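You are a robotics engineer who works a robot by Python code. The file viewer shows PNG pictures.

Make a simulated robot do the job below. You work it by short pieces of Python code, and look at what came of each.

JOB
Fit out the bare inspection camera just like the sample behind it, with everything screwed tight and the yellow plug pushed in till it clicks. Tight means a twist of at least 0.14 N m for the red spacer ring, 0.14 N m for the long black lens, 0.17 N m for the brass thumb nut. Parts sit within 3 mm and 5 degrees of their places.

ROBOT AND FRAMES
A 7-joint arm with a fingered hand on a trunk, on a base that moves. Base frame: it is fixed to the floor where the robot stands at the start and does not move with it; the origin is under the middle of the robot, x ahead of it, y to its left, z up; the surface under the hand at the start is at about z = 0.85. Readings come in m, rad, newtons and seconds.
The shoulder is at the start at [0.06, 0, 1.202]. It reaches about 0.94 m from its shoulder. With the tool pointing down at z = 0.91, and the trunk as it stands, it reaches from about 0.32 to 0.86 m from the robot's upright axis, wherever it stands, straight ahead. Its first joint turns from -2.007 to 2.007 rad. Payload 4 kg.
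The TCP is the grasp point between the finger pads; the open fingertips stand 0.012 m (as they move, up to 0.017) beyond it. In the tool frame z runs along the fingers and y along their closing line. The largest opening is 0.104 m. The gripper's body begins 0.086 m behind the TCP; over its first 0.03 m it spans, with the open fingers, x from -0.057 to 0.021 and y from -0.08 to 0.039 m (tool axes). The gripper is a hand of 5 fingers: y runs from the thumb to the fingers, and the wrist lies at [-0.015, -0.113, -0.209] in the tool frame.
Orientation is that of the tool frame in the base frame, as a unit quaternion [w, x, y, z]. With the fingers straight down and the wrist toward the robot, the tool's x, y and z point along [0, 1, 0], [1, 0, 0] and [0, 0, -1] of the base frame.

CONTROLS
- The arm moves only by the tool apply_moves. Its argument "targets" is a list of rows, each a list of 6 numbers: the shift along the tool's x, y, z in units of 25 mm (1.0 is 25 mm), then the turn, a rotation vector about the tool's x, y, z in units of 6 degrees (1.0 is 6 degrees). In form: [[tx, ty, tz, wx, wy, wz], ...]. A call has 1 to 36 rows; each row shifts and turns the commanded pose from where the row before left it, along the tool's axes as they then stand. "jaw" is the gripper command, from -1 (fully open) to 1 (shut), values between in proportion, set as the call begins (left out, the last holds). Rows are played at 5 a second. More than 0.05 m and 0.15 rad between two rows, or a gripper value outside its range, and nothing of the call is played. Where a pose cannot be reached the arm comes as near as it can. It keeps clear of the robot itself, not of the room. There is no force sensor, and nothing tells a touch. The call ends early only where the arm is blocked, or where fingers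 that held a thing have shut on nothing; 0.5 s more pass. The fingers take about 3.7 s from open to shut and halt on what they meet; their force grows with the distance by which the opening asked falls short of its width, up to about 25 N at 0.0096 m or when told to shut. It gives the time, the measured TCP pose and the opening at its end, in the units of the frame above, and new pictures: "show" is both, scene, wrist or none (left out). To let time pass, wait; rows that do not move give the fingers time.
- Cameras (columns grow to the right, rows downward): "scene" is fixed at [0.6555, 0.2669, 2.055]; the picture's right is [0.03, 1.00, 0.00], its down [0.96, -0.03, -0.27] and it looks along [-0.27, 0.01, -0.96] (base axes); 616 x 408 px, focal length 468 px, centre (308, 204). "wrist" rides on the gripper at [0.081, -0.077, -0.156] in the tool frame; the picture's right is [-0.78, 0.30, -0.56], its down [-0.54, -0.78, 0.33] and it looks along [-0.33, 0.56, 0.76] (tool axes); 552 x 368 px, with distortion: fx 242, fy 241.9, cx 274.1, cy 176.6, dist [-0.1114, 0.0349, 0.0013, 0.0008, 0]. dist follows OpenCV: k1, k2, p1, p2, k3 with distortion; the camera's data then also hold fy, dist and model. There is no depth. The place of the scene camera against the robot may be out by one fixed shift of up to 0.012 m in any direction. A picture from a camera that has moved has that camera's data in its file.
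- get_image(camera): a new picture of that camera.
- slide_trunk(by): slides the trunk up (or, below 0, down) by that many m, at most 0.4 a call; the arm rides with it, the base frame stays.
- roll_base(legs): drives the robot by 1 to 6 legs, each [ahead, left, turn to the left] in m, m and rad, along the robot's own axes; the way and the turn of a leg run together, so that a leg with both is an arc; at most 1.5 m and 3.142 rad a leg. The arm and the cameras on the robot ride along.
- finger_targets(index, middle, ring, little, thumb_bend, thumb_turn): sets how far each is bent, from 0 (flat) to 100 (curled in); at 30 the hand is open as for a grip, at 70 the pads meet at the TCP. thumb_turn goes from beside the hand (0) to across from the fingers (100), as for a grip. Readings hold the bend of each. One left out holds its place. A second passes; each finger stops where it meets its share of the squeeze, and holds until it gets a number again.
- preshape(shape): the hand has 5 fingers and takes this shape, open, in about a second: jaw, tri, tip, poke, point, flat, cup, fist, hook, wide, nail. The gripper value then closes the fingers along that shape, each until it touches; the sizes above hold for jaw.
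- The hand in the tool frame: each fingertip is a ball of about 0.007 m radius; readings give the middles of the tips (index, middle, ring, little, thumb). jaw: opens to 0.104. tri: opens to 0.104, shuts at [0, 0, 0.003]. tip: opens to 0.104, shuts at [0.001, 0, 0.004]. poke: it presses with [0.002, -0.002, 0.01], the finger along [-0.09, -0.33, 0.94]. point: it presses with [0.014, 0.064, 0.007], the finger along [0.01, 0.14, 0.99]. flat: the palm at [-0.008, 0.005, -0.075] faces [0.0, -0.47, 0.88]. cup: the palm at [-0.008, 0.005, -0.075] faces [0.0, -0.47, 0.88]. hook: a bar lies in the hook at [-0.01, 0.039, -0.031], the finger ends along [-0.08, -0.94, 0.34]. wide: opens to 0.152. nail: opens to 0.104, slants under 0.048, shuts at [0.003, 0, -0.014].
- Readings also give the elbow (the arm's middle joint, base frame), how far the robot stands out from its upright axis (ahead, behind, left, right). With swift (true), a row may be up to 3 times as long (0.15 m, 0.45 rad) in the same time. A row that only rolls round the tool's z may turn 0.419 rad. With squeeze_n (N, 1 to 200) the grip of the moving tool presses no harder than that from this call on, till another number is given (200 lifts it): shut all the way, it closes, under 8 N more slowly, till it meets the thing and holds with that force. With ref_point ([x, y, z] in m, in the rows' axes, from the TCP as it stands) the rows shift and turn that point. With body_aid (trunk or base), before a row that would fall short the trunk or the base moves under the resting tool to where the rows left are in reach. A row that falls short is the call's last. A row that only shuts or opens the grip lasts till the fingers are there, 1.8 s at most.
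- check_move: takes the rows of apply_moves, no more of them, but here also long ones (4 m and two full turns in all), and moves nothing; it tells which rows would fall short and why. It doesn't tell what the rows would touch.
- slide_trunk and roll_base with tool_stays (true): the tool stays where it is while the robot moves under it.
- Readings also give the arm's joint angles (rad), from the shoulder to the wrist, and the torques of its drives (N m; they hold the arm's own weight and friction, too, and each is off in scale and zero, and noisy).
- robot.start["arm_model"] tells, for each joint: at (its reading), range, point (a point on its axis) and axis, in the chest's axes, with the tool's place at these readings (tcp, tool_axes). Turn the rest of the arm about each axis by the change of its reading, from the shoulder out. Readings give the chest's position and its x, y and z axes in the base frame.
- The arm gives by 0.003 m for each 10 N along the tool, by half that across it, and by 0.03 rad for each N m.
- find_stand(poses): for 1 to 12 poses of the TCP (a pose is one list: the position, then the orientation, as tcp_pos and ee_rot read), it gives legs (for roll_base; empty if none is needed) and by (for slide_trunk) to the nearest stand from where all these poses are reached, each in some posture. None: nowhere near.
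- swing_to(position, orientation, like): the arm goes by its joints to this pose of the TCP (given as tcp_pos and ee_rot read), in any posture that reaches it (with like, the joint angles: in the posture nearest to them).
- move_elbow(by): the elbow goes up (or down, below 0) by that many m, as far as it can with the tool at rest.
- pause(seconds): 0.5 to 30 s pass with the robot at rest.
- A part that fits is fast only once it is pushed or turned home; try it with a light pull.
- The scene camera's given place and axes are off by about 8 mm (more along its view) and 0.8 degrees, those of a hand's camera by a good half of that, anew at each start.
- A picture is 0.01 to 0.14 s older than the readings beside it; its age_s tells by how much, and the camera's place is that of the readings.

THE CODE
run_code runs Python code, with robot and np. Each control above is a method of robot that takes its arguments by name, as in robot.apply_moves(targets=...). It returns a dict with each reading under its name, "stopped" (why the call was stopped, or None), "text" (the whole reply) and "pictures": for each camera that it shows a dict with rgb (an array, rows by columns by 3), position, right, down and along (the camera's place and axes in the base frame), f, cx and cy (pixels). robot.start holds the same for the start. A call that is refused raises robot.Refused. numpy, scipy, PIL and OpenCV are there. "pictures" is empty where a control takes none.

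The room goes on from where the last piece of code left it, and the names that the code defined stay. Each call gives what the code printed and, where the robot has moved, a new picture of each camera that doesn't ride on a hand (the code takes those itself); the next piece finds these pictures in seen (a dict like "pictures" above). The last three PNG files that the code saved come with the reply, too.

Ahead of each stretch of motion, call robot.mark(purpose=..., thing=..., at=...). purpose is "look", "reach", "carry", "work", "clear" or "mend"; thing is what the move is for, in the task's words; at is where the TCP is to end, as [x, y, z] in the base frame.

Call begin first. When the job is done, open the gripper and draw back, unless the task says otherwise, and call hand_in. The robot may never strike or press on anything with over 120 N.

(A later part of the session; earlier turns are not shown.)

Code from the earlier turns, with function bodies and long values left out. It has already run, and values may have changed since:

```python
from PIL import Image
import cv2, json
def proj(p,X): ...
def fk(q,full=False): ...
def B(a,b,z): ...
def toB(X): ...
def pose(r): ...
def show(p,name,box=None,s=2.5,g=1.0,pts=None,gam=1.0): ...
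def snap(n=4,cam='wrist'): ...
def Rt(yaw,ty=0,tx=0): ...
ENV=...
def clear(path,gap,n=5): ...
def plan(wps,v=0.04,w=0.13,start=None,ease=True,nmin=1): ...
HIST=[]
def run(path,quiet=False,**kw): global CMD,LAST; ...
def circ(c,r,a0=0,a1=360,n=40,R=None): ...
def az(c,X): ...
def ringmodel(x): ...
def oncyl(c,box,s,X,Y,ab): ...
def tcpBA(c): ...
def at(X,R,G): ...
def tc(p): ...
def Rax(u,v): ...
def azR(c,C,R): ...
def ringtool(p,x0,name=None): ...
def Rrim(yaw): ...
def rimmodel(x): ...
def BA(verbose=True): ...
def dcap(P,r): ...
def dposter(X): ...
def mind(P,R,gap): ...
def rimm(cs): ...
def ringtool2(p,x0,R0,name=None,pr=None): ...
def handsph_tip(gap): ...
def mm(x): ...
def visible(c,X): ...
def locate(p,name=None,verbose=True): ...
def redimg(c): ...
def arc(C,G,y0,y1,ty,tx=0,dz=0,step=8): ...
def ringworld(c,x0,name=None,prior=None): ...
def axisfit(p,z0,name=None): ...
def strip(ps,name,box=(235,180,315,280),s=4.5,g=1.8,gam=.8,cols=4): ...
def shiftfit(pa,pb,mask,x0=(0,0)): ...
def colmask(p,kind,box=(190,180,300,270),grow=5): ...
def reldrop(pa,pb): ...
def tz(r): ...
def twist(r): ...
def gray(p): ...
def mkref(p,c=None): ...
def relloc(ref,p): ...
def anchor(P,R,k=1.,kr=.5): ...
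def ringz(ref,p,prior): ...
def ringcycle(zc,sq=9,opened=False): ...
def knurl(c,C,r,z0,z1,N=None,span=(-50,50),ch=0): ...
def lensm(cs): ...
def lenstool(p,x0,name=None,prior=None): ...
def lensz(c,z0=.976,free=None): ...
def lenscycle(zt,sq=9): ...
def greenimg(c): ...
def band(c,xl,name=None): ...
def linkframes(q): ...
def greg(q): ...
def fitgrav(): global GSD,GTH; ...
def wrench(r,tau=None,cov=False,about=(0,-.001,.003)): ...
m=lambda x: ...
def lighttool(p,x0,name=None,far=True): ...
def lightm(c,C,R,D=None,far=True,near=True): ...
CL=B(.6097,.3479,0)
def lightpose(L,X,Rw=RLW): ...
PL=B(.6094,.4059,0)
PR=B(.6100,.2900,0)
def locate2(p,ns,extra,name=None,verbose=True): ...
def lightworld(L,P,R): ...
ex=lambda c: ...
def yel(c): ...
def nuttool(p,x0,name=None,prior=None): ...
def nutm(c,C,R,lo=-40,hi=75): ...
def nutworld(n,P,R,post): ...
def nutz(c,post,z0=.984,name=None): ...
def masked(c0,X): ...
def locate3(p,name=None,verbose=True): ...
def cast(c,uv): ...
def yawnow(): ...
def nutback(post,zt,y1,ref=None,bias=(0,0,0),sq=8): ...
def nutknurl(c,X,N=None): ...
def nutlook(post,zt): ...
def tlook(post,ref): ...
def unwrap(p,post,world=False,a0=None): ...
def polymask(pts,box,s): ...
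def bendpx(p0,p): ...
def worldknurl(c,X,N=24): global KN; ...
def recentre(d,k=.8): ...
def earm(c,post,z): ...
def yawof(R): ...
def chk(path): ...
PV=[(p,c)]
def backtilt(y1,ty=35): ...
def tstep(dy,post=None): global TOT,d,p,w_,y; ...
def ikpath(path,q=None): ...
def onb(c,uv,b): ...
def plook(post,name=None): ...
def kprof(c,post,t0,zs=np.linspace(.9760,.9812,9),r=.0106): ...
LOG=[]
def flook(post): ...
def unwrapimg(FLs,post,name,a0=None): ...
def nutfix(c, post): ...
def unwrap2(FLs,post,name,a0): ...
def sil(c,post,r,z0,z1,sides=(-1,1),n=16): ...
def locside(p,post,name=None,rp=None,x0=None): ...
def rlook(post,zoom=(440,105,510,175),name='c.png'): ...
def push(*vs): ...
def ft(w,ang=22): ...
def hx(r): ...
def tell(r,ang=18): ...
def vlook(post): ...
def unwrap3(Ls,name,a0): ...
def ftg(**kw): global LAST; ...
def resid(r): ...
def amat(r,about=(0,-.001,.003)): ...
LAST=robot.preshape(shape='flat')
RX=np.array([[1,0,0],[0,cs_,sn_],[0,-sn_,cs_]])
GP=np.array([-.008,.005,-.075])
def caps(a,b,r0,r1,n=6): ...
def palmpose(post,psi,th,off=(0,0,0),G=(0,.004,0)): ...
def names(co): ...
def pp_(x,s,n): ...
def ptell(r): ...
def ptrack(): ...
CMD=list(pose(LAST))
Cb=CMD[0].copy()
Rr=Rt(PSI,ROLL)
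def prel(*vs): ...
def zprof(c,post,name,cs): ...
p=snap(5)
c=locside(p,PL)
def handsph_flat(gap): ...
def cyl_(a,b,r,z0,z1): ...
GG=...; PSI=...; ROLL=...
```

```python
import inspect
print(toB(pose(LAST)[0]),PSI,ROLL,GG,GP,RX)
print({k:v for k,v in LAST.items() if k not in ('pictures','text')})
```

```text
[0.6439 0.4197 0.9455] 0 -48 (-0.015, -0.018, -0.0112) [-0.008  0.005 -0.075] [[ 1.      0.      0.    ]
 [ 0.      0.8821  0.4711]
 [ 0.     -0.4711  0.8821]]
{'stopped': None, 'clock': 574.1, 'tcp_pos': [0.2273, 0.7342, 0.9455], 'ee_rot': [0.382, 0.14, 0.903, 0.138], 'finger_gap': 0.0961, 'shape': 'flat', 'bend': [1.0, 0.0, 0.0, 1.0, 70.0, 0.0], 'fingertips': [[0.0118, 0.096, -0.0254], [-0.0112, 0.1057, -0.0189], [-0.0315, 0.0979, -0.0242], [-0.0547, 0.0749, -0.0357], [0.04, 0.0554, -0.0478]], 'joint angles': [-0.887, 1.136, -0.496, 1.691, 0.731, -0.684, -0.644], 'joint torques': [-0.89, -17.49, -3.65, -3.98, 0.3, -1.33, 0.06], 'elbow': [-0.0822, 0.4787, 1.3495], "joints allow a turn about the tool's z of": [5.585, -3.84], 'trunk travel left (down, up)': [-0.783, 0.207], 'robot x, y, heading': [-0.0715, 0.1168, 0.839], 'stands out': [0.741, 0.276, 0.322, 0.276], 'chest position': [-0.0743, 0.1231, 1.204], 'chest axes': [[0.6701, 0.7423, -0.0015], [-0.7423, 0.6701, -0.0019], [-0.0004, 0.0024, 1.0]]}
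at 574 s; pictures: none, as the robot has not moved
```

```python
POST=PR; PSI,ROLL,GG=0,-40,(-.017,-.018,-.0112)
path=plan([at(B(.61,.40,1.04),Rt((22+PSI)/2+5,15)@RX,GP),at(B(.615,.32,1.035),Rt(PSI+3,-18)@RX,GP),pp_(0,0,-28),pp_(0,0,-10)],v=.02,w=.13)
print(len(path));chk(path);clear(path,0.1,6);print(ikpath(path)[::3].round(2))
for v in [(0,0,0),(0,5,0),(0,-5,0),(0,-9,0)]:
    print(v);clear([pp_(*v)],.1,4)
p=snap(2);show(p,'w.png',s=2)
ps=snap(2,'scene');show(ps,'s.png',s=2)
```

```text
14
every row is in reach
fingertips at the last pose, as now bent (base frame): [[0.367, 0.706, 1.002], [0.387, 0.7, 0.987], [0.39, 0.682, 0.974], [0.381, 0.652, 0.959], [0.319, 0.693, 1.021]]
  clear nutR (0.0014, 13, [0.001, -0.022, -0.082])
  clear ears (0.0113, 13, [-0.043, -0.011, -0.098])
  clear studR (0.0118, 13, [0.001, -0.022, -0.082])
  clear light (0.0156, 13, [0.001, -0.022, -0.082])
  clear postR (0.0197, 13, [-0.043, -0.002, -0.093])
  clear lens (0.0214, 13, [0.006, -0.016, -0.082])
[[-0.86  1.11 -0.48  1.71  0.71 -0.68 -0.6 ]
 [-0.66  0.95 -0.33  1.79  0.47 -0.66 -0.26]
 [-0.44  0.9  -0.18  1.87  0.3  -0.75  0.08]
 [-0.21  0.92 -0.04  1.89  0.12 -0.84  0.42]
 [-0.03  1.04  0.07  1.84 -0.07 -0.98  0.7 ]]
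(0, 0, 0)
  clear nutR (0.0007, 0, [-0.02, -0.0, -0.099])
  clear ears (0.0024, 0, [-0.043, -0.011, -0.098])
  clear light (0.0074, 0, [0.001, -0.022, -0.082])
  clear studR (0.01, 0, [-0.02, -0.0, -0.099])
(0, 5, 0)
  clear nutR (-0.0004, 0, [0.001, -0.022, -0.082])
  clear ears (0.0023, 0, [-0.043, -0.02, -0.103])
  clear light (0.0074, 0, [0.001, -0.022, -0.082])
  clear studR (0.0098, 0, [0.001, -0.022, -0.082])
(0, -5, 0)
  clear nutR (0.0007, 0, [-0.02, -0.0, -0.099])
  clear ears (0.0024, 0, [-0.043, -0.011, -0.098])
  clear light (0.0074, 0, [0.001, -0.022, -0.082])
  clear postR (0.0101, 0, [-0.043, -0.002, -0.093])
(0, -9, 0)
  clear nutR (-0.001, 0, [-0.022, 0.017, -0.082])
  clear ears (0.0024, 0, [-0.043, -0.002, -0.093])
  clear light (0.0075, 0, [0.001, -0.022, -0.082])
  clear studR (0.0089, 0, [-0.022, 0.017, -0.082])
at 574 s; pictures: scene, w.png, s.png
```

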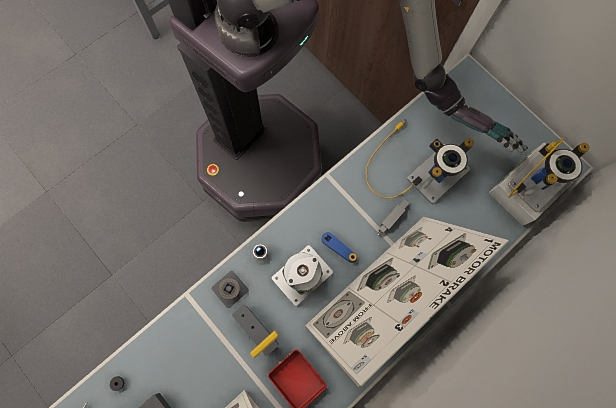

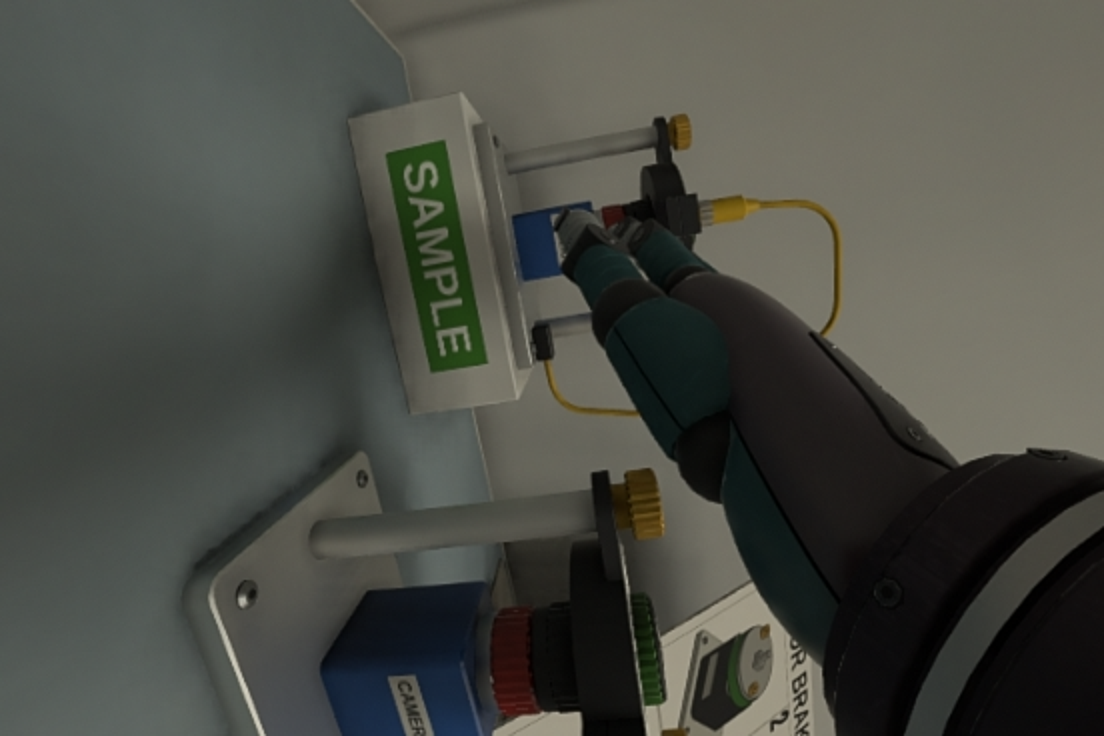

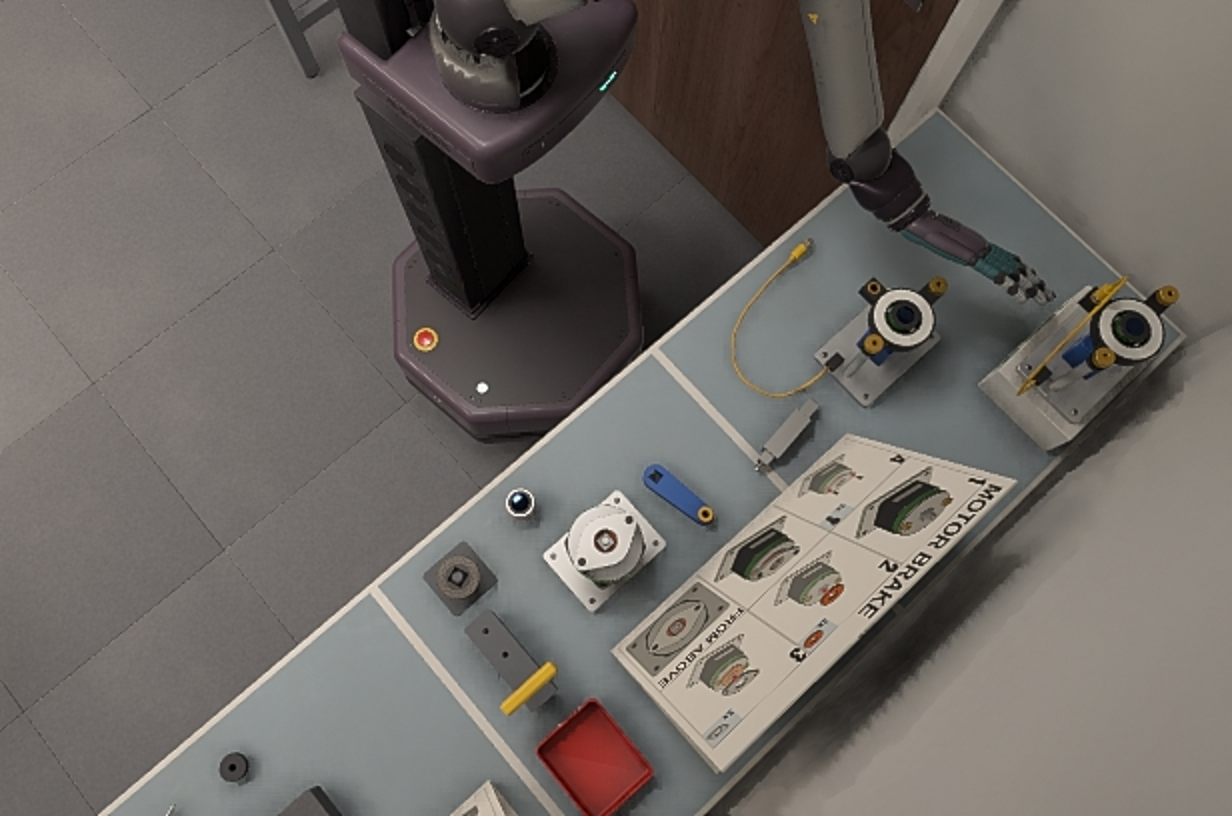

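```python
POST=PR; PSI,ROLL,GG=0,-40,(-.017,-.018,-.0112)
path=plan([at(B(.61,.40,1.04),Rt((22+PSI)/2+5,15)@RX,GP),at(B(.615,.32,1.035),Rt(PSI+3,-18)@RX,GP),pp_(0,0,-28),pp_(0,0,-12)],v=.02,w=.13)
robot.mark(purpose='reach',thing='right brass thumb nut',at=[float(x) for x in path[-1][0]])
r=run(path);ptell(LAST)
p=snap(3);show(p,'w.png',s=2,g=1.4)
```

```text
t 577.5 stop None tcpB [0.6602 0.342  0.9439] err mm [ 1.2 -0.  -2.7] rot deg [0.6  0.08 0.31] gap 0.0961
   tips [[0.0118, 0.096, -0.0254], [-0.0112, 0.1057, -0.0189], [0.04, 0.0554, -0.0478]] q [-0.028, 1.066, 0.087, 1.827, -0.066, -0.991, 0.695] tau [-0.86, -16.59, 1.36, -3.94, 0.02, -1.51, -0.13] cz 1.203
577.5 palm [-2.7  1.7 -9.9] rot [ 0.3  0.6 -0.2] F(side,drag,normal) [0.3 0.2 0.3] M [-0.18 -0.11  0.02] res [-0.3  0.3  0.1 -0.   0.1 -0.  -0. ] tau [0.02, -1.51, -0.13] None
at 577 s; pictures: scene, w.png
```

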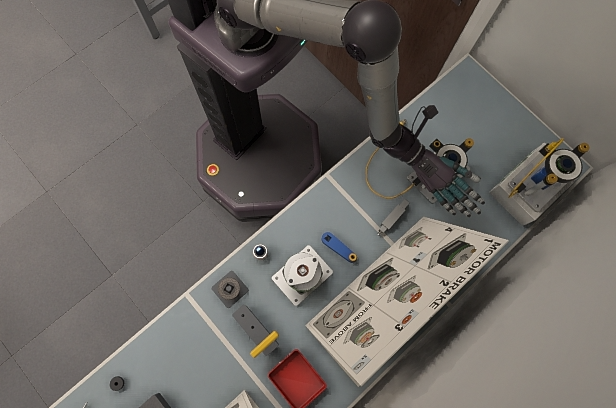

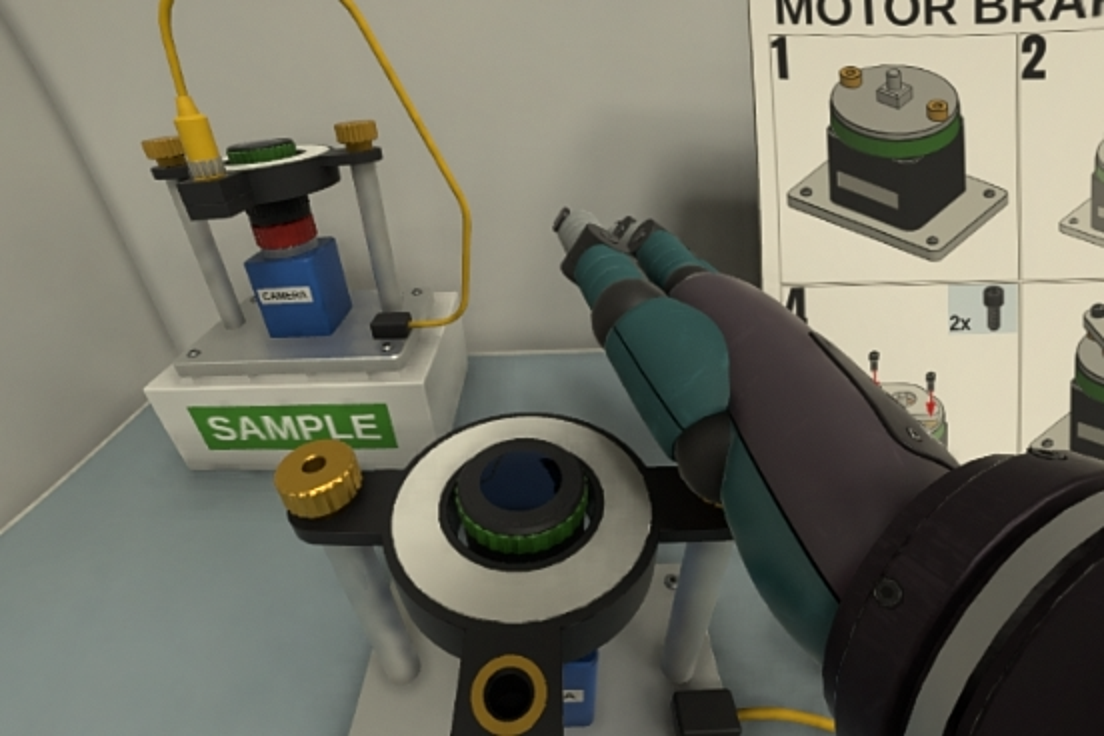

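```python
c,Pv,Rv=locate3(p)
P,R=pose(LAST);Rr=Rt(PSI,ROLL);K=POST+[0,0,.9824]+np.sign(ROLL)*.0107*Rt(PSI)[:,0];Gt=GP+np.array(GG)@RX
print('vision palm',(Rr.T@(Pv+Rv@Gt-K)*1000).round(1),'reading',(Rr.T@(P+R@Gt-K)*1000).round(1))
pts=np.r_[proj(c,circ(PL+[0,0,.9824],.0107)),proj(c,circ(PR+[0,0,.9824],.0107)),proj(c,circ(CL+[0,0,.968],.035,n=60)),proj(c,circ(B(.557,.3476,.9695),.008))]
show(p,'w.png',(100,150,420,368),3.5,g=1.5,pts=pts)
clear([(Pv,Rv)],.1,5)
```

```text
   off cmd mm [-0.1 -0.3 -2.6] [0.62 0.05 0.38]
vision palm [ -3.    0.4 -10.2] reading [-2.7  1.7 -9.9]
  clear nutR (-0.0007, 0, [0.001, -0.022, -0.082])
  clear studR (0.0094, 0, [0.001, -0.022, -0.082])
  clear ears (0.0125, 0, [-0.043, 0.006, -0.088])
  clear light (0.0148, 0, [0.001, -0.022, -0.082])
  clear postR (0.0206, 0, [-0.043, -0.002, -0.093])
at 577 s; pictures: w.png
```

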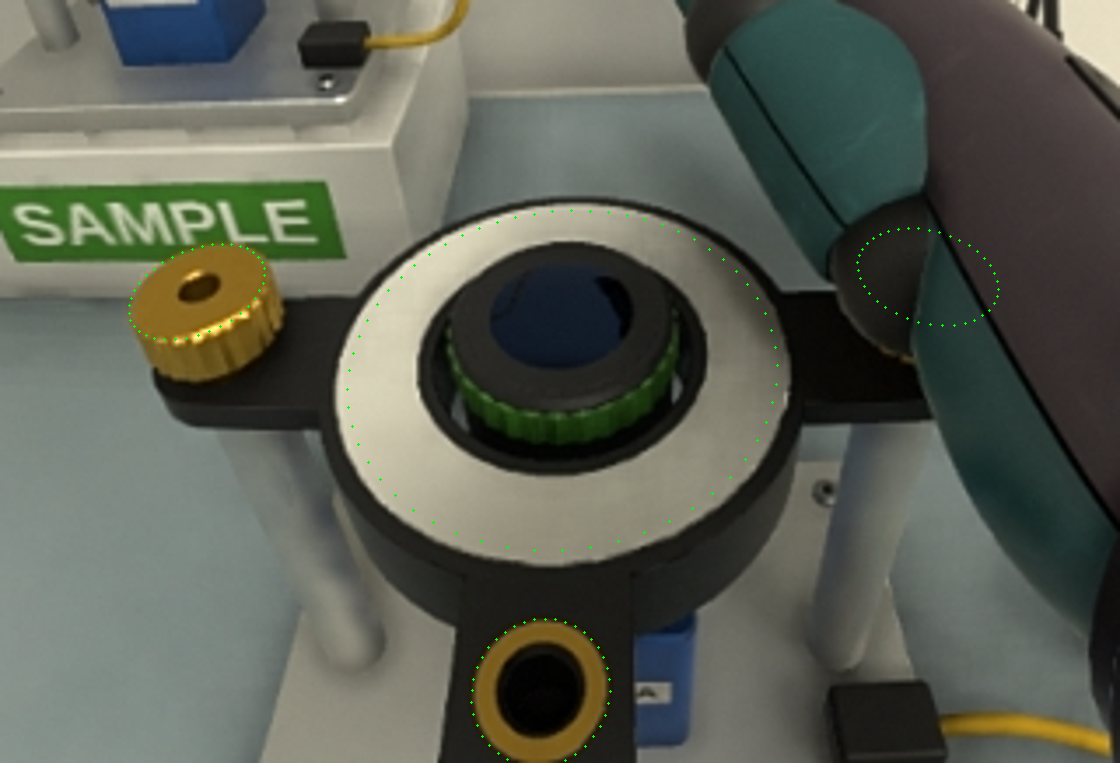

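```python
PV['sockclose']=(p,c) if isinstance(PV,dict) else None
anchor(Pv,Rv,1,1)
robot.mark(purpose='work',thing='right brass thumb nut',at=[float(x) for x in pp_(0,0,0)[0]])
r=run([pp_(0,0,-6),pp_(0,0,-2),pp_(0,0,1),pp_(0,0,4)],quiet=True);ptell(LAST)
p=snap(3);c,Pv,Rv=locate3(p);print('vision palm',(Rr.T@(Pv+Rv@Gt-K)*1000).round(1));clear([(Pv,Rv)],.1,4)
show(p,'w.png',(100,100,420,368),3.5,g=1.5)
```

```text
Traceback (most recent call last):
  File "code186", line 1, in <module>
    PV['sockclose']=(p,c) if isinstance(PV,dict) else None
    ~~^^^^^^^^^^^^^
TypeError: list indices must be integers or slices, not str
at 577 s; pictures: none, as the robot has not moved
```

```python
PV.append((p,c));print(len(PV)-1)
anchor(Pv,Rv,1,1)
robot.mark(purpose='work',thing='right brass thumb nut',at=[float(x) for x in pp_(0,0,0)[0]])
r=run([pp_(0,0,-6),pp_(0,0,-2),pp_(0,0,1),pp_(0,0,4)],quiet=True);ptell(LAST)
p=snap(3);c,Pv,Rv=locate3(p);print('vision palm',(Rr.T@(Pv+Rv@Gt-K)*1000).round(1));clear([(Pv,Rv)],.1,4)
show(p,'w.png',(100,100,420,368),3.5,g=1.5)
```

```text
10
578.5 palm [-0.3  1.7 -2.8] rot [ 0.  -0.3  0.2] F(side,drag,normal) [1.4 1.9 9.5] M [-0.01 -0.1  -0.  ] res [-0.1 -0.  -0.  -0.   0.   0.  -0. ] tau [-0.91, -0.47, -0.07] None
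   off cmd mm [ 0.5 -5.7  4.3] [-0.2   0.23 -0.14]
vision palm [-1.1  0.5 -3.1]
  clear nutR (-0.001, 0, [0.001, -0.022, -0.082])
  clear ears (0.0056, 0, [-0.043, -0.011, -0.098])
  clear light (0.0091, 0, [0.001, -0.022, -0.082])
  clear studR (0.0097, 0, [0.001, -0.022, -0.082])
at 579 s; pictures: scene, w.png
```

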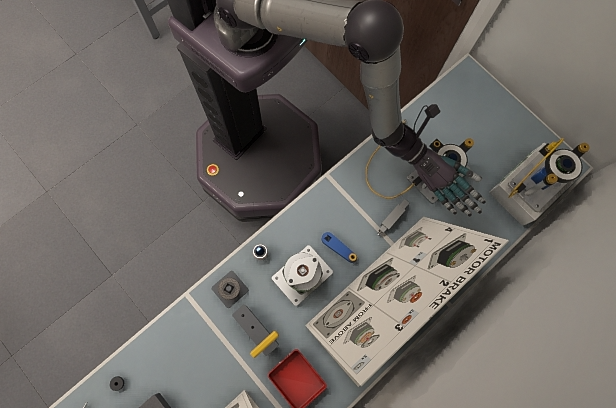

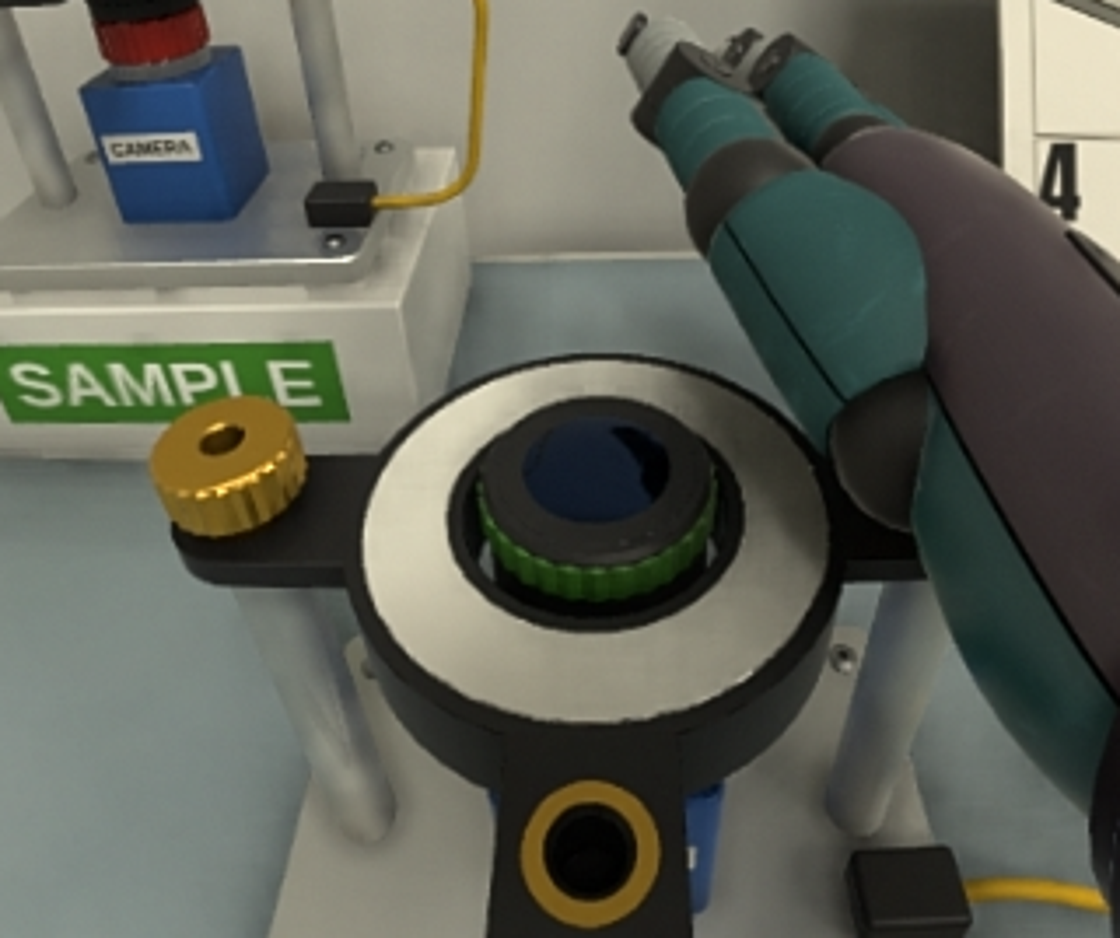

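```python
def palmrel(r,post):
    P,R=pose(r);Fr=R@RX.T;O=P+R@GP
    rim=circ(post+[0,0,.9824],.0107,n=72);L=(rim-O)@Fr;i=L[:,2].argmin()
    q=np.array(r['joint angles']);p_,R_,pts,axs=fk(q,True);Fr2=R_@RX.T;pc=p_+R_@(R.T@(rim[i]-P))
    A=np.c_[np.cross(axs,pc-pts)@Fr2,axs@Fr2]*(1+GTH[28:35])[:,None];d_=resid(r);sd=np.hypot(GSD,.03*np.abs(d_))
    Aw=A/sd[:,None];w=np.linalg.solve(Aw.T@Aw+np.diag(1/np.array([200,200,200,.15,.15,.1])**2),Aw.T@(d_/sd))
    return L[i]*1000,w,Fr.T@[0,0,1]
for c0_,c1_,r in HIST[-75:]:
    if r.get('shape')!='flat': continue
    post=PL if r['clock']<575 else PR
    L,w,up=palmrel(r,post)
    if w[2]>2: print(r['clock'],L.round(1),'up',up.round(2),'F',w[:3].round(1),'M',w[3:].round(2))
```

```text
562.7 [-8.   7.1 -4. ] up [-0.64  0.   -0.77] F [0.4 1.1 5.1] M [ 0.    0.13 -0.04]
563.4 [-8.3  5.6 -4.4] up [-0.64  0.01 -0.77] F [ 1.6  3.4 20.3] M [ 0.12  0.04 -0.01]
564.4 [-8.4 -0.9 -5.3] up [-0.65  0.01 -0.76] F [-0.4 -1.2 20.2] M [ 0.17  0.07 -0.03]
565.2 [-10.9  -9.7 -12.1] up [-0.65 -0.02 -0.76] F [ -1.2 -10.3  23.8] M [ 0.09  0.15 -0.  ]
566.2 [-11.  -11.7 -13.2] up [-0.65 -0.   -0.76] F [ 2.8  9.1 34.8] M [ 0.    0.21 -0.01]
567.1 [-10.1 -10.  -13.5] up [-0.65  0.   -0.76] F [ 6.  15.8 53.7] M [ 0.02  0.24 -0.  ]
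568.0 [-11.6 -14.1 -11.5] up [-0.66  0.   -0.75] F [-2.4  7.2 11.7] M [ 0.11  0.17 -0.02]
568.6 [-10.6 -12.5 -12. ] up [-0.65  0.   -0.76] F [ 7.4  2.5 17.4] M [ 0.05  0.24 -0.04]
569.4 [-10.7 -13.6 -11.8] up [-0.64 -0.01 -0.77] F [14.2  2.9 19.2] M [ 0.01  0.23 -0.02]
570.5 [-11.  -16.  -13.3] up [-0.66  0.01 -0.75] F [ 3.6 17.3 36.9] M [0.1  0.11 0.01]
571.3 [ -9.4 -20.7 -13. ] up [-0.66  0.   -0.75] F [ 2.5 21.4 40.4] M [0.1  0.21 0.02]
571.9 [ -9.6 -23.5 -12.3] up [-0.66  0.01 -0.75] F [ 4.3 23.  43.6] M [0.09 0.19 0.02]
578.5 [-16.6 -19.9  -8.4] up [ 0.64 -0.   -0.77] F [1.3 1.9 9.5] M [-0.01 -0.11 -0.  ]
at 579 s; pictures: none, as the robot has not moved
```

```python
pref=mkref(p,c);Pr,Rr_=tcpBA(c);Gt=GP+np.array(GG)@RX
r=run([pp_(-1.5,0,4),pp_(-3,0,4)],quiet=True);ptell(LAST);ptrack();print(palmrel(LAST,PR)[0])
```

```text
579.4 palm [-3.9  2.3  0.5] rot [ 0.3 -0.2  0.2] F(side,drag,normal) [2.4 0.8 7.2] M [ 0.06  0.01 -0.04] res [ 0.6  0.1  0.1  0.  -0.  -0.  -0. ] tau [-0.97, -0.78, -0.03] None
    true travel [-3.17  0.45  2.53] 0.09
[-13.0645 -20.504  -11.7247]
at 579 s; pictures: scene
```

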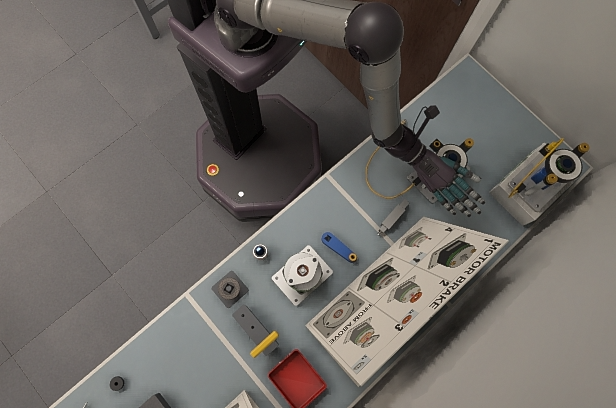

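```python
r=run([pp_(-5.5,0,4),pp_(-8,0,4)],quiet=True);ptell(LAST);ptrack();print(palmrel(LAST,PR)[0])
p2=snap(3);c2,Pv,Rv=locate3(p2);print('vision palm',(Rr.T@(Pv+Rv@Gt-K)*1000).round(1));clear([(Pv,Rv)],.1,4)
show(p2,'w.png',(100,100,420,368),3.5,g=1.5)
```

```text
580.1 palm [-5.1  3.5  1.1] rot [ 0.4 -0.5  0.2] F(side,drag,normal) [-3.6 -1.8  6.1] M [ 0.06 -0.14  0.08] res [-0.5 -0.6 -0.1  0.   0.   0.1 -0. ] tau [-0.14, -0.02, -0.04] None
    true travel [-4.68  0.36  3.07] 0.08
[-11.9556 -21.7423 -12.2783]
   off cmd mm [ 0.5 -1.2  3.8] [-0.54  0.35  0.03]
vision palm [-5.5  0.8 -0.2]
  clear nutR (-0.0036, 0, [0.001, -0.022, -0.082])
  clear ears (0.0038, 0, [0.001, -0.022, -0.082])
  clear light (0.004, 0, [0.001, -0.022, -0.082])
  clear studR (0.0059, 0, [0.001, -0.022, -0.082])
at 580 s; pictures: scene, w.png
```

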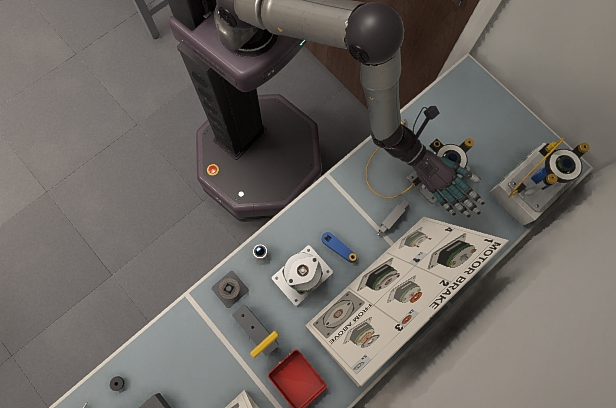

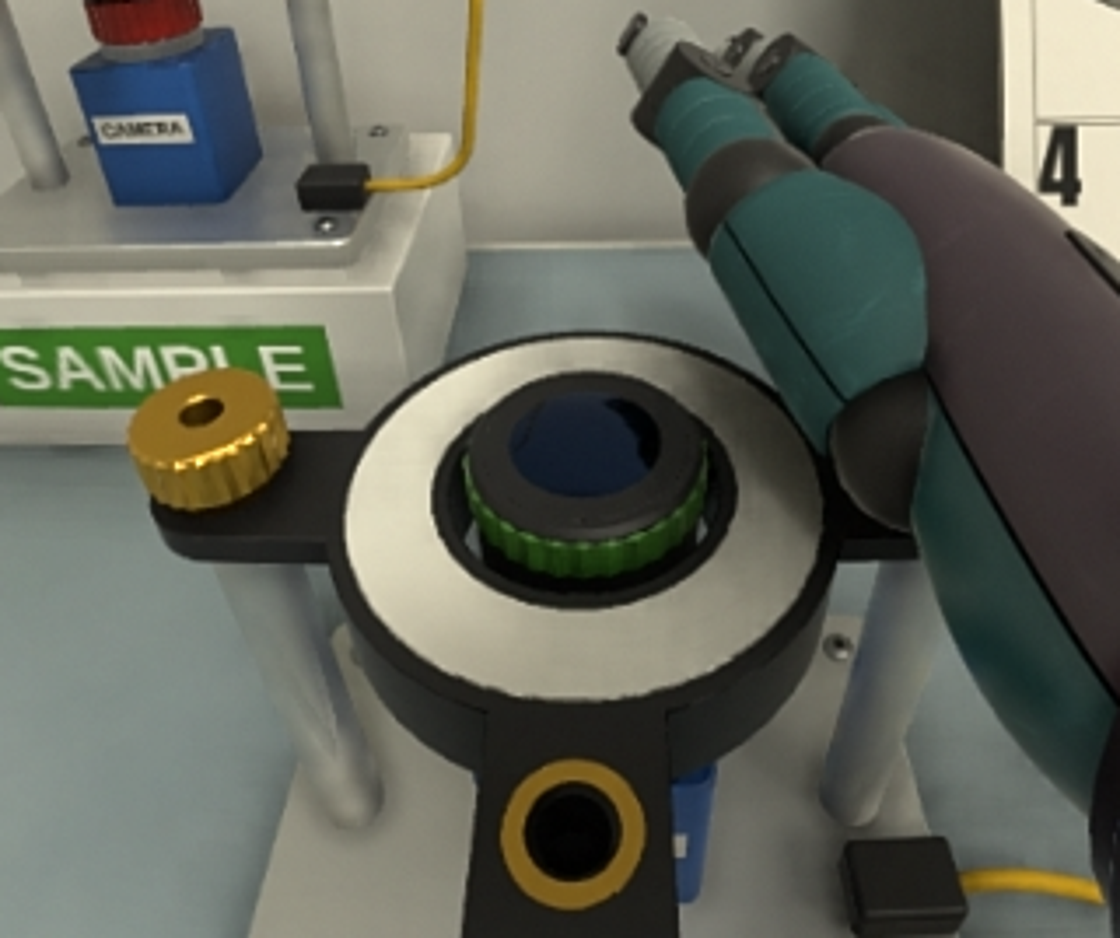

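```python
pref=mkref(p2,c2);Pr,Rr_=tcpBA(c2)
r=run([pp_(-7,-.5,9),pp_(-6.5,-1.3,15),pp_(-6.5,-2.2,20),pp_(-6.5,-3,23)],quiet=True);o,w=ptell(LAST);mv=ptrack();print(palmrel(LAST,PR)[0])
```

```text
581.1 palm [-4.6  1.9  1.4] rot [ 1.1 -1.7  0.6] F(side,drag,normal) [-5.4 -1.2 32.4] M [ 0.16 -0.12 -0.01] res [ 0.2 -0.9 -0.   0.1 -0.   0.2 -0. ] tau [-1.98, 3.42, 0.12] None
    true travel [ 0.31 -0.13  1.68] 0.09
[-12.4445 -19.2216 -12.6993]
at 581 s; pictures: scene
```

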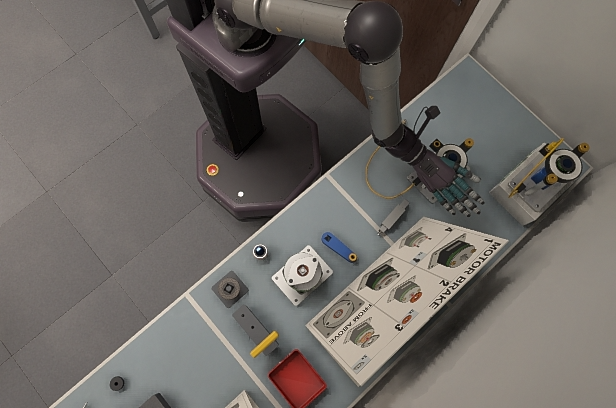

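```python
for x_,s_,n_ in [(-5.5,-7,25),(-5,-10,26)]:
    r=run([pp_(x_,s_,n_)],quiet=True);o,w=ptell(LAST);mv=ptrack();print(palmrel(LAST,PR)[0].round(1),'tcp err',np.linalg.norm(pose(LAST)[0]-CMD[0]).round(4))
    if r['stopped']: break
```

```text
581.6 palm [-5.1  2.1  1.8] rot [ 1.7 -1.7  0.3] F(side,drag,normal) [-4.1 -7.4 34.3] M [ 0.2  -0.09  0.02] res [ 0.6 -1.3  0.2  0.1 -0.   0.4 -0. ] tau [-2.36, 3.97, 0.15] None
    true travel [ 0.44 -0.82  1.71] 0.1
[-12.  -19.5 -13.1] tcp err 0.0223
582.0 palm [-4.2  1.1  3.9] rot [ 2.2 -1.7  0.2] F(side,drag,normal) [ -2.7 -11.8  35.9] M [ 0.17 -0.13  0.02] res [ 0.9 -1.3  0.4  0.1 -0.   0.4 -0. ] tau [-2.71, 4.19, 0.14] None
    true travel [ 0.43 -1.41  1.65] 0.09
[-12.9 -18.6 -15.2] tcp err 0.0212
at 582 s; pictures: scene
```

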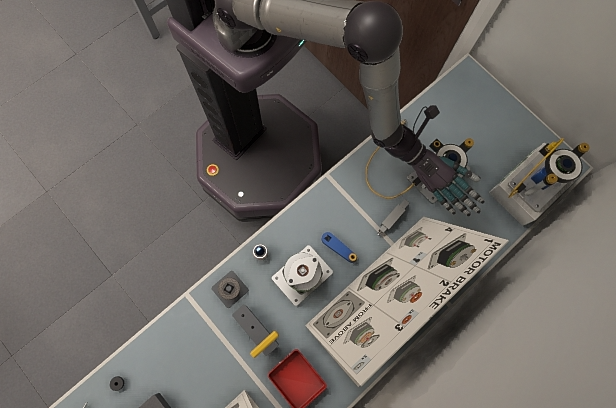

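```python
for x_,s_,n_ in [(-4.5,-13,27),(-4,-16,27.5)]:
    r=run([pp_(x_,s_,n_)],quiet=True);o,w=ptell(LAST);mv=ptrack();print(palmrel(LAST,PR)[0].round(1),'tcp err',np.linalg.norm(pose(LAST)[0]-CMD[0]).round(4))
    if r['stopped']: break
```

```text
582.6 palm [-4.3 -0.2  3.3] rot [ 2.6 -1.8  0.1] F(side,drag,normal) [ -2.4 -16.2  38.8] M [ 0.18 -0.15 -0.  ] res [ 0.9 -1.3  0.3  0.1 -0.1  0.4 -0. ] tau [-3.12, 4.74, 0.13] None
    true travel [ 0.47 -2.02  1.75] 0.1
[-12.8 -17.3 -14.7] tcp err 0.0229
583.3 palm [-5.8 -0.9  2.6] rot [ 3.4 -1.9 -0.2] F(side,drag,normal) [ -1.7 -21.   39.7] M [ 0.19 -0.05  0.  ] res [ 1.  -1.4  0.3  0.1 -0.1  0.4  0. ] tau [-3.42, 5.0, 0.16] None
    true travel [ 0.59 -3.4   1.7 ] 0.12
[-11.3 -16.5 -14.1] tcp err 0.0241
at 583 s; pictures: scene
```

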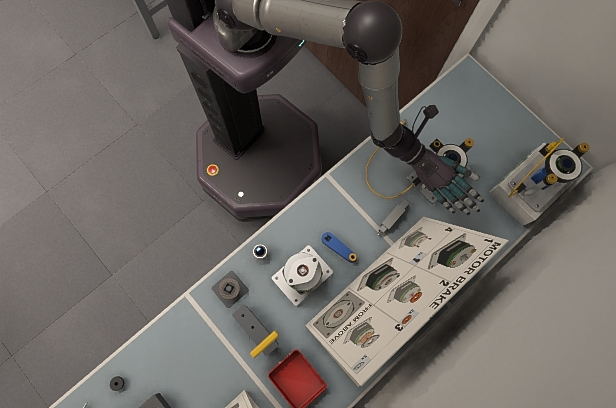

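```python
for x_,s_,n_ in [(-4.5,-18.5,28.5),(-4.5,-20.5,28.5)]:
    r=run([pp_(x_,s_,n_)],quiet=True);o,w=ptell(LAST);mv=ptrack();print(palmrel(LAST,PR)[0].round(1),'ratio',round(np.hypot(*w[:2])/w[2],3),'tcp err',np.linalg.norm(pose(LAST)[0]-CMD[0]).round(4))
    if r['stopped']: break
```

```text
584.0 palm [-5.2 -3.6  2.3] rot [ 3.4 -1.9 -0.2] F(side,drag,normal) [ -1.8 -20.6  40. ] M [ 0.12 -0.1  -0.01] res [ 1.1 -0.9  0.4  0.1 -0.1  0.3 -0. ] tau [-3.44, 4.92, 0.13] None
    true travel [ 0.63 -5.28  1.7 ] 0.15
[-11.9 -13.8 -13.9] ratio 0.517 tcp err 0.025
584.6 palm [-5.  -5.   1.8] rot [ 3.3 -1.8 -0.3] F(side,drag,normal) [ -1.2 -21.6  39.5] M [ 0.1  -0.17  0.03] res [ 0.5 -1.3  0.4  0.1  0.   0.4 -0. ] tau [-3.39, 5.05, 0.08] None
    true travel [ 0.6  -6.93  1.73] 0.15
[-12.1 -12.4 -13.4] ratio 0.547 tcp err 0.0258
at 585 s; pictures: scene
```

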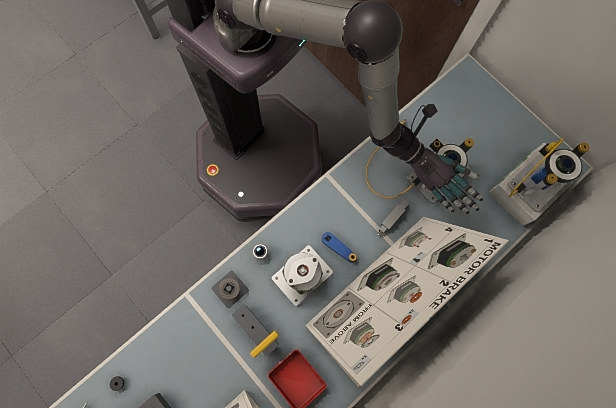

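```python
def walk(o,nm,d=0,seen_=None):
    if isinstance(o,dict) and 'rgb' in o and 'r' in o:
        yield nm,o
    elif d<3 and isinstance(o,(list,tuple)) and len(o)<500:
        for i,x in enumerate(o): yield from walk(x,f'{nm}[{i}]',d+1)
    elif d<3 and isinstance(o,dict) and len(o)<500:
        for k_,x in o.items(): yield from walk(x,f'{nm}[{k_!r}]',d+1)
found={}
for nm_,o_ in list(globals().items()):
    if nm_.startswith('__') or nm_ in('found','o_'): continue
    for n2,pp2 in walk(o_,nm_): found.setdefault((pp2['r']['clock'],pp2['rgb'].shape[1]),n2)
print([(k_[0],v_) for k_,v_ in sorted(found.items()) if k_[0]>300])
```

```text
[(334.4, 'W57'), (335.4, 'tl[1]'), (337.1, 'tl[3]'), (338.3, 'tl[4]'), (339.4, 'tl[5]'), (340.6, 'tl[6]'), (342.1, 'ps2[0]'), (343.4, 'ps2[1]'), (344.7, 'ps2[2]'), (349.5, 'tl[10]'), (350.9, 'tl[11]'), (352.3, 'tl[12]'), (353.6, 'tl[13]'), (355.0, 'tl[14]'), (356.2, 'tl[15]'), (357.7, 'cc'), (373.0, 'c0'), (380.7, 'PV[0][0]'), (381.6, 'PV[1][0]'), (382.6, 'PV[2][0]'), (383.5, 'PV[3][0]'), (388.7, 'PV[4][0]'), (397.1, 'p1'), (426.0, 'PV[5][0]'), (444.9, 'PV[6][0]'), (447.1, 'pbase'), (463.9, 'PV[7][0]'), (474.9, 'PV[8][0]'), (476.6, 'LOG[0]'), (477.5, 'LOG[3]'), (478.4, 'LOG[4]'), (479.2, 'LOG[5]'), (480.1, 'LOG[6]'), (482.6, 'LOG[7]'), (483.1, 'LOG[8]'), (483.9, 'LOG[9]'), (487.0, 'LOG[10]'), (492.2, 'LOG[11]'), (492.2, 'LOG[13]'), (504.1, 'LOG[14]'), (504.1, 'LOG[15]'), (505.6, 'LOG[16]'), (505.6, 'LOG[17]'), (507.3, 'LOG[18]'), (507.3, 'LOG[19]'), (509.7, 'LOG[20]'), (511.9, 'LOG[21]'), (511.9, 'LOG[22]'), (512.7, 'LOG[23]'), (513.4, 'LOG[24]'), (514.3, 'LOG[25]'), (515.1, 'LOG[26]'), (516.0, 'LOG[27]'), (516.8, 'LOG[28]'), (517.6, 'LOG[29]'), (518.3, 'LOG[30]'), (518.3, 'LOG[31]'), (520.5, 'LOG[32]'), (521.2, 'LOG[33]'), (523.3, 'LOG[34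]'), (523.3, 'LOG[35]'), (524.7, 'LOG[38]'), (524.7, 'LOG[39]'), (525.8, 'LOG[40]'), (525.8, 'LOG[41]'), (527.5, 'LOG[42]'), (527.5, 'LOG[43]'), (528.2, 'LOG[44]'), (528.2, 'LOG[45]'), (528.7, 'LOG[46]'), (528.7, 'LOG[47]'), (529.7, 'LOG[48]'), (529.7, 'LOG[49]'), (531.4, 'LOG[50]'), (531.4, 'LOG[51]'), (533.9, 'LOG[52]'), (533.9, 'LOG[53]'), (535.4, 'LOG[54]'), (535.4, 'LOG[55]'), (542.9, 'LOG[56]'), (544.3, 'LOG[57]'), (547.3, 'LOG[58]'), (548.1, 'LOG[59]'), (549.1, 'LOG[60]'), (549.8, 'LOG[61]'), (551.3, 'LOG[62]'), (552.9, 'LOG[63]'), (555.1, 'LOG[64]'), (555.1, 'LOG[65]'), (559.4, 'LOG[66]'), (559.4, 'LOG[67]'), (561.8, 'LOG[68]'), (561.8, 'LOG[69]'), (562.7, 'LOG[70]'), (565.2, 'LOG[71]'), (565.2, 's'), (567.1, 'LOG[73]'), (568.0, 'LOG[74]'), (568.6, 'LOG[75]'), (569.4, 'LOG[76]'), (570.5, 'LOG[77]'), (571.3, 'LOG[78]'), (571.9, 'LOG[80]'), (574.1, 'LOG[81]'), (574.1, 'LOG[83]'), (577.5, 'LOG[84]'), (578.5, 'p'), (579.4, 'LOG[86]'), (580.1, 'LOG[87]'), (581.1, 'LOG[89]'), (581.6, 'LOG[90]'), (582.0, 'LOG[91]'), (582.6, 'LOG[92]'), (583.3, 'LOG[93]'), (584.0, 'LOG[94]'), (584.6, 'LOG[95]')]
at 585 s; pictures: none, as the robot has not moved
```

```python
ims=[];unw=[]
for k_ in [68,70,71,73,74,75,76,77,78,80,81]:
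    pk=LOG[k_];ck=locside(pk,PL);u,v=proj(ck,np.array([PL+[0,0,.977]]))[0]
    im=show(pk,None,(u-30,v-30,u+30,v+30),4,g=2.0);cv2.putText(im,str(pk['r']['clock']),(2,14),0,.5,(0,255,0));ims.append(im[:236,:236])
    a0=az(ck,PL)
    A=np.radians(np.arange(60,230,.2));rows_=[]
    for z in np.linspace(.9805,.976,40):
        X=np.array([B(.6094+.0105*np.cos(t),.4059+.0105*np.sin(t),z) for t in A]);uv=proj(ck,X).astype(np.float32)
        rows_.append(cv2.remap(np.asarray(pk['rgb'],np.float32),uv[None,:,0],uv[None,:,1],cv2.INTER_CUBIC)[0])
    im=np.clip(np.array(rows_)*2.2,0,255).astype(np.uint8).copy();cv2.putText(im,str(pk['r']['clock']),(2,14),0,.5,(0,255,0));unw.append(im)
ims.append(ims[0]*0)
Image.fromarray(np.vstack([np.hstack(ims[:6]),np.hstack(ims[6:])])).save('a.png');Image.fromarray(np.vstack(unw)).save('b.png')
```

```text
at 585 s; pictures: a.png, b.png
```

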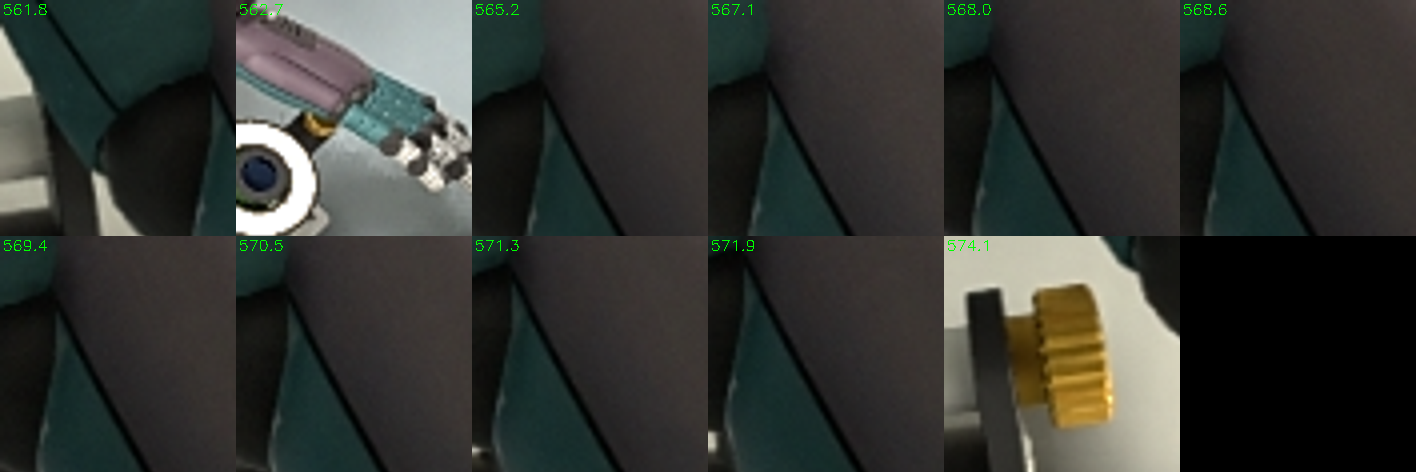

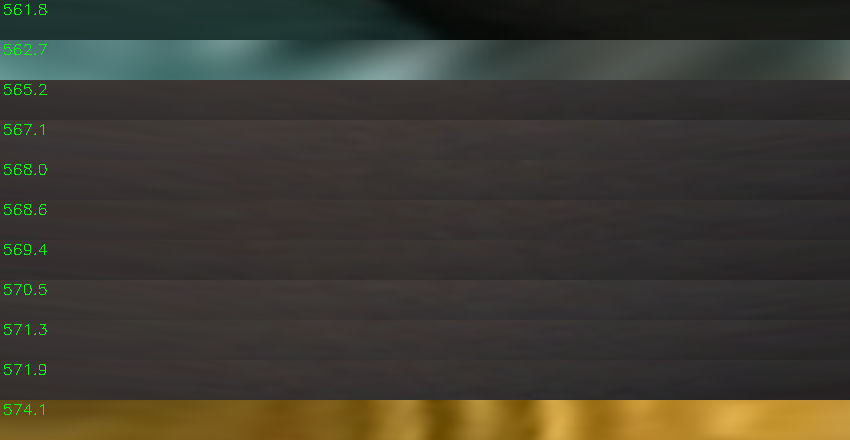

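```python
import types
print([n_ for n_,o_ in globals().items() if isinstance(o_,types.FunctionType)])
def unwrap(pk,ck,post,lab,z0=.9815,z1=.9745,g=2.0):
    a_,b_,_=toB(post);A=np.radians(np.arange(0,360,.25));rows_=[]
    for z in np.linspace(z0,z1,44):
        X=post+np.outer(.0105*np.cos(A),B(1,0,0)-B(0,0,0))+np.outer(.0105*np.sin(A),B(0,1,0)-B(0,0,0))+[0,0,z];uv=proj(ck,X).astype(np.float32)
        rows_.append(cv2.remap(np.asarray(pk['rgb'],np.float32),uv[None,:,0],uv[None,:,1],cv2.INTER_CUBIC)[0])
    d=toB(ck['position'])-toB(post);a0=np.arctan2(d[1],d[0]);vis=np.cos(A-a0)>.15
    arr=np.array(rows_)*vis[None,:,None]
    im=np.clip(arr*g,0,255).astype(np.uint8).copy();cv2.putText(im,lab,(2,14),0,.5,(0,255,0))
    for t in range(0,360,10): im[:4,t*4]=(0,255,0)
    return im
unw=[];ims=[]
for k_ in [14,18,21,30,34,42,46,50,54,56,57,64,66,81,84,87]:
    pk=LOG[k_]
    if pk['rgb'].shape[1]!=552: continue
    ck=locside(pk,PL) if k_<84 else locate3(pk,verbose=False)[0]
    unw.append(unwrap(pk,ck,PL,str(pk['r']['clock'])))
Image.fromarray(np.vstack(unw)).save('b.png')
```

```text
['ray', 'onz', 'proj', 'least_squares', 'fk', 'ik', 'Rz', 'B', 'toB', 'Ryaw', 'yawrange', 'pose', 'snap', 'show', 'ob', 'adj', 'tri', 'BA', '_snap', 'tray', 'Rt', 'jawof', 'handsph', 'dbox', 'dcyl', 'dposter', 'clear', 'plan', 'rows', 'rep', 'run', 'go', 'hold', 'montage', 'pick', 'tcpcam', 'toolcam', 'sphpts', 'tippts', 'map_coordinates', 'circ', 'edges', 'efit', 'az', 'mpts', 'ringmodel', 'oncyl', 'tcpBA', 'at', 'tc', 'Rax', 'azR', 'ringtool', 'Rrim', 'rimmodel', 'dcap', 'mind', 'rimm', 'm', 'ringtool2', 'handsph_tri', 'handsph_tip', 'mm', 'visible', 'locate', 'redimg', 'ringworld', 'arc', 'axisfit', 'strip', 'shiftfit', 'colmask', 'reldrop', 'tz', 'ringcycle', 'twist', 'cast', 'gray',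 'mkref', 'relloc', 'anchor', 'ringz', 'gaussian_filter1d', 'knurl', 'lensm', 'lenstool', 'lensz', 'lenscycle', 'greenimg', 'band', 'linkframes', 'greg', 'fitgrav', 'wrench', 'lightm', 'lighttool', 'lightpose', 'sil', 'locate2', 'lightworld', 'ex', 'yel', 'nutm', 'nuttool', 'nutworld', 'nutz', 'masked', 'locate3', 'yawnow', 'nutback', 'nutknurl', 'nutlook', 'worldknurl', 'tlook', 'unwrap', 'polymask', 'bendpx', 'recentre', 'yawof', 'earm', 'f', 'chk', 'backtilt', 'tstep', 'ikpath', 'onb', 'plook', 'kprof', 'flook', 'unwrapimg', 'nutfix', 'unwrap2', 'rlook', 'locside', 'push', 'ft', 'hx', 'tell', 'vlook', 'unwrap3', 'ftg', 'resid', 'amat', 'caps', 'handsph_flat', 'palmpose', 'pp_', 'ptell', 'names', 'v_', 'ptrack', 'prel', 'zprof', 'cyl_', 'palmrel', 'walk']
at 585 s; pictures: b.png
```

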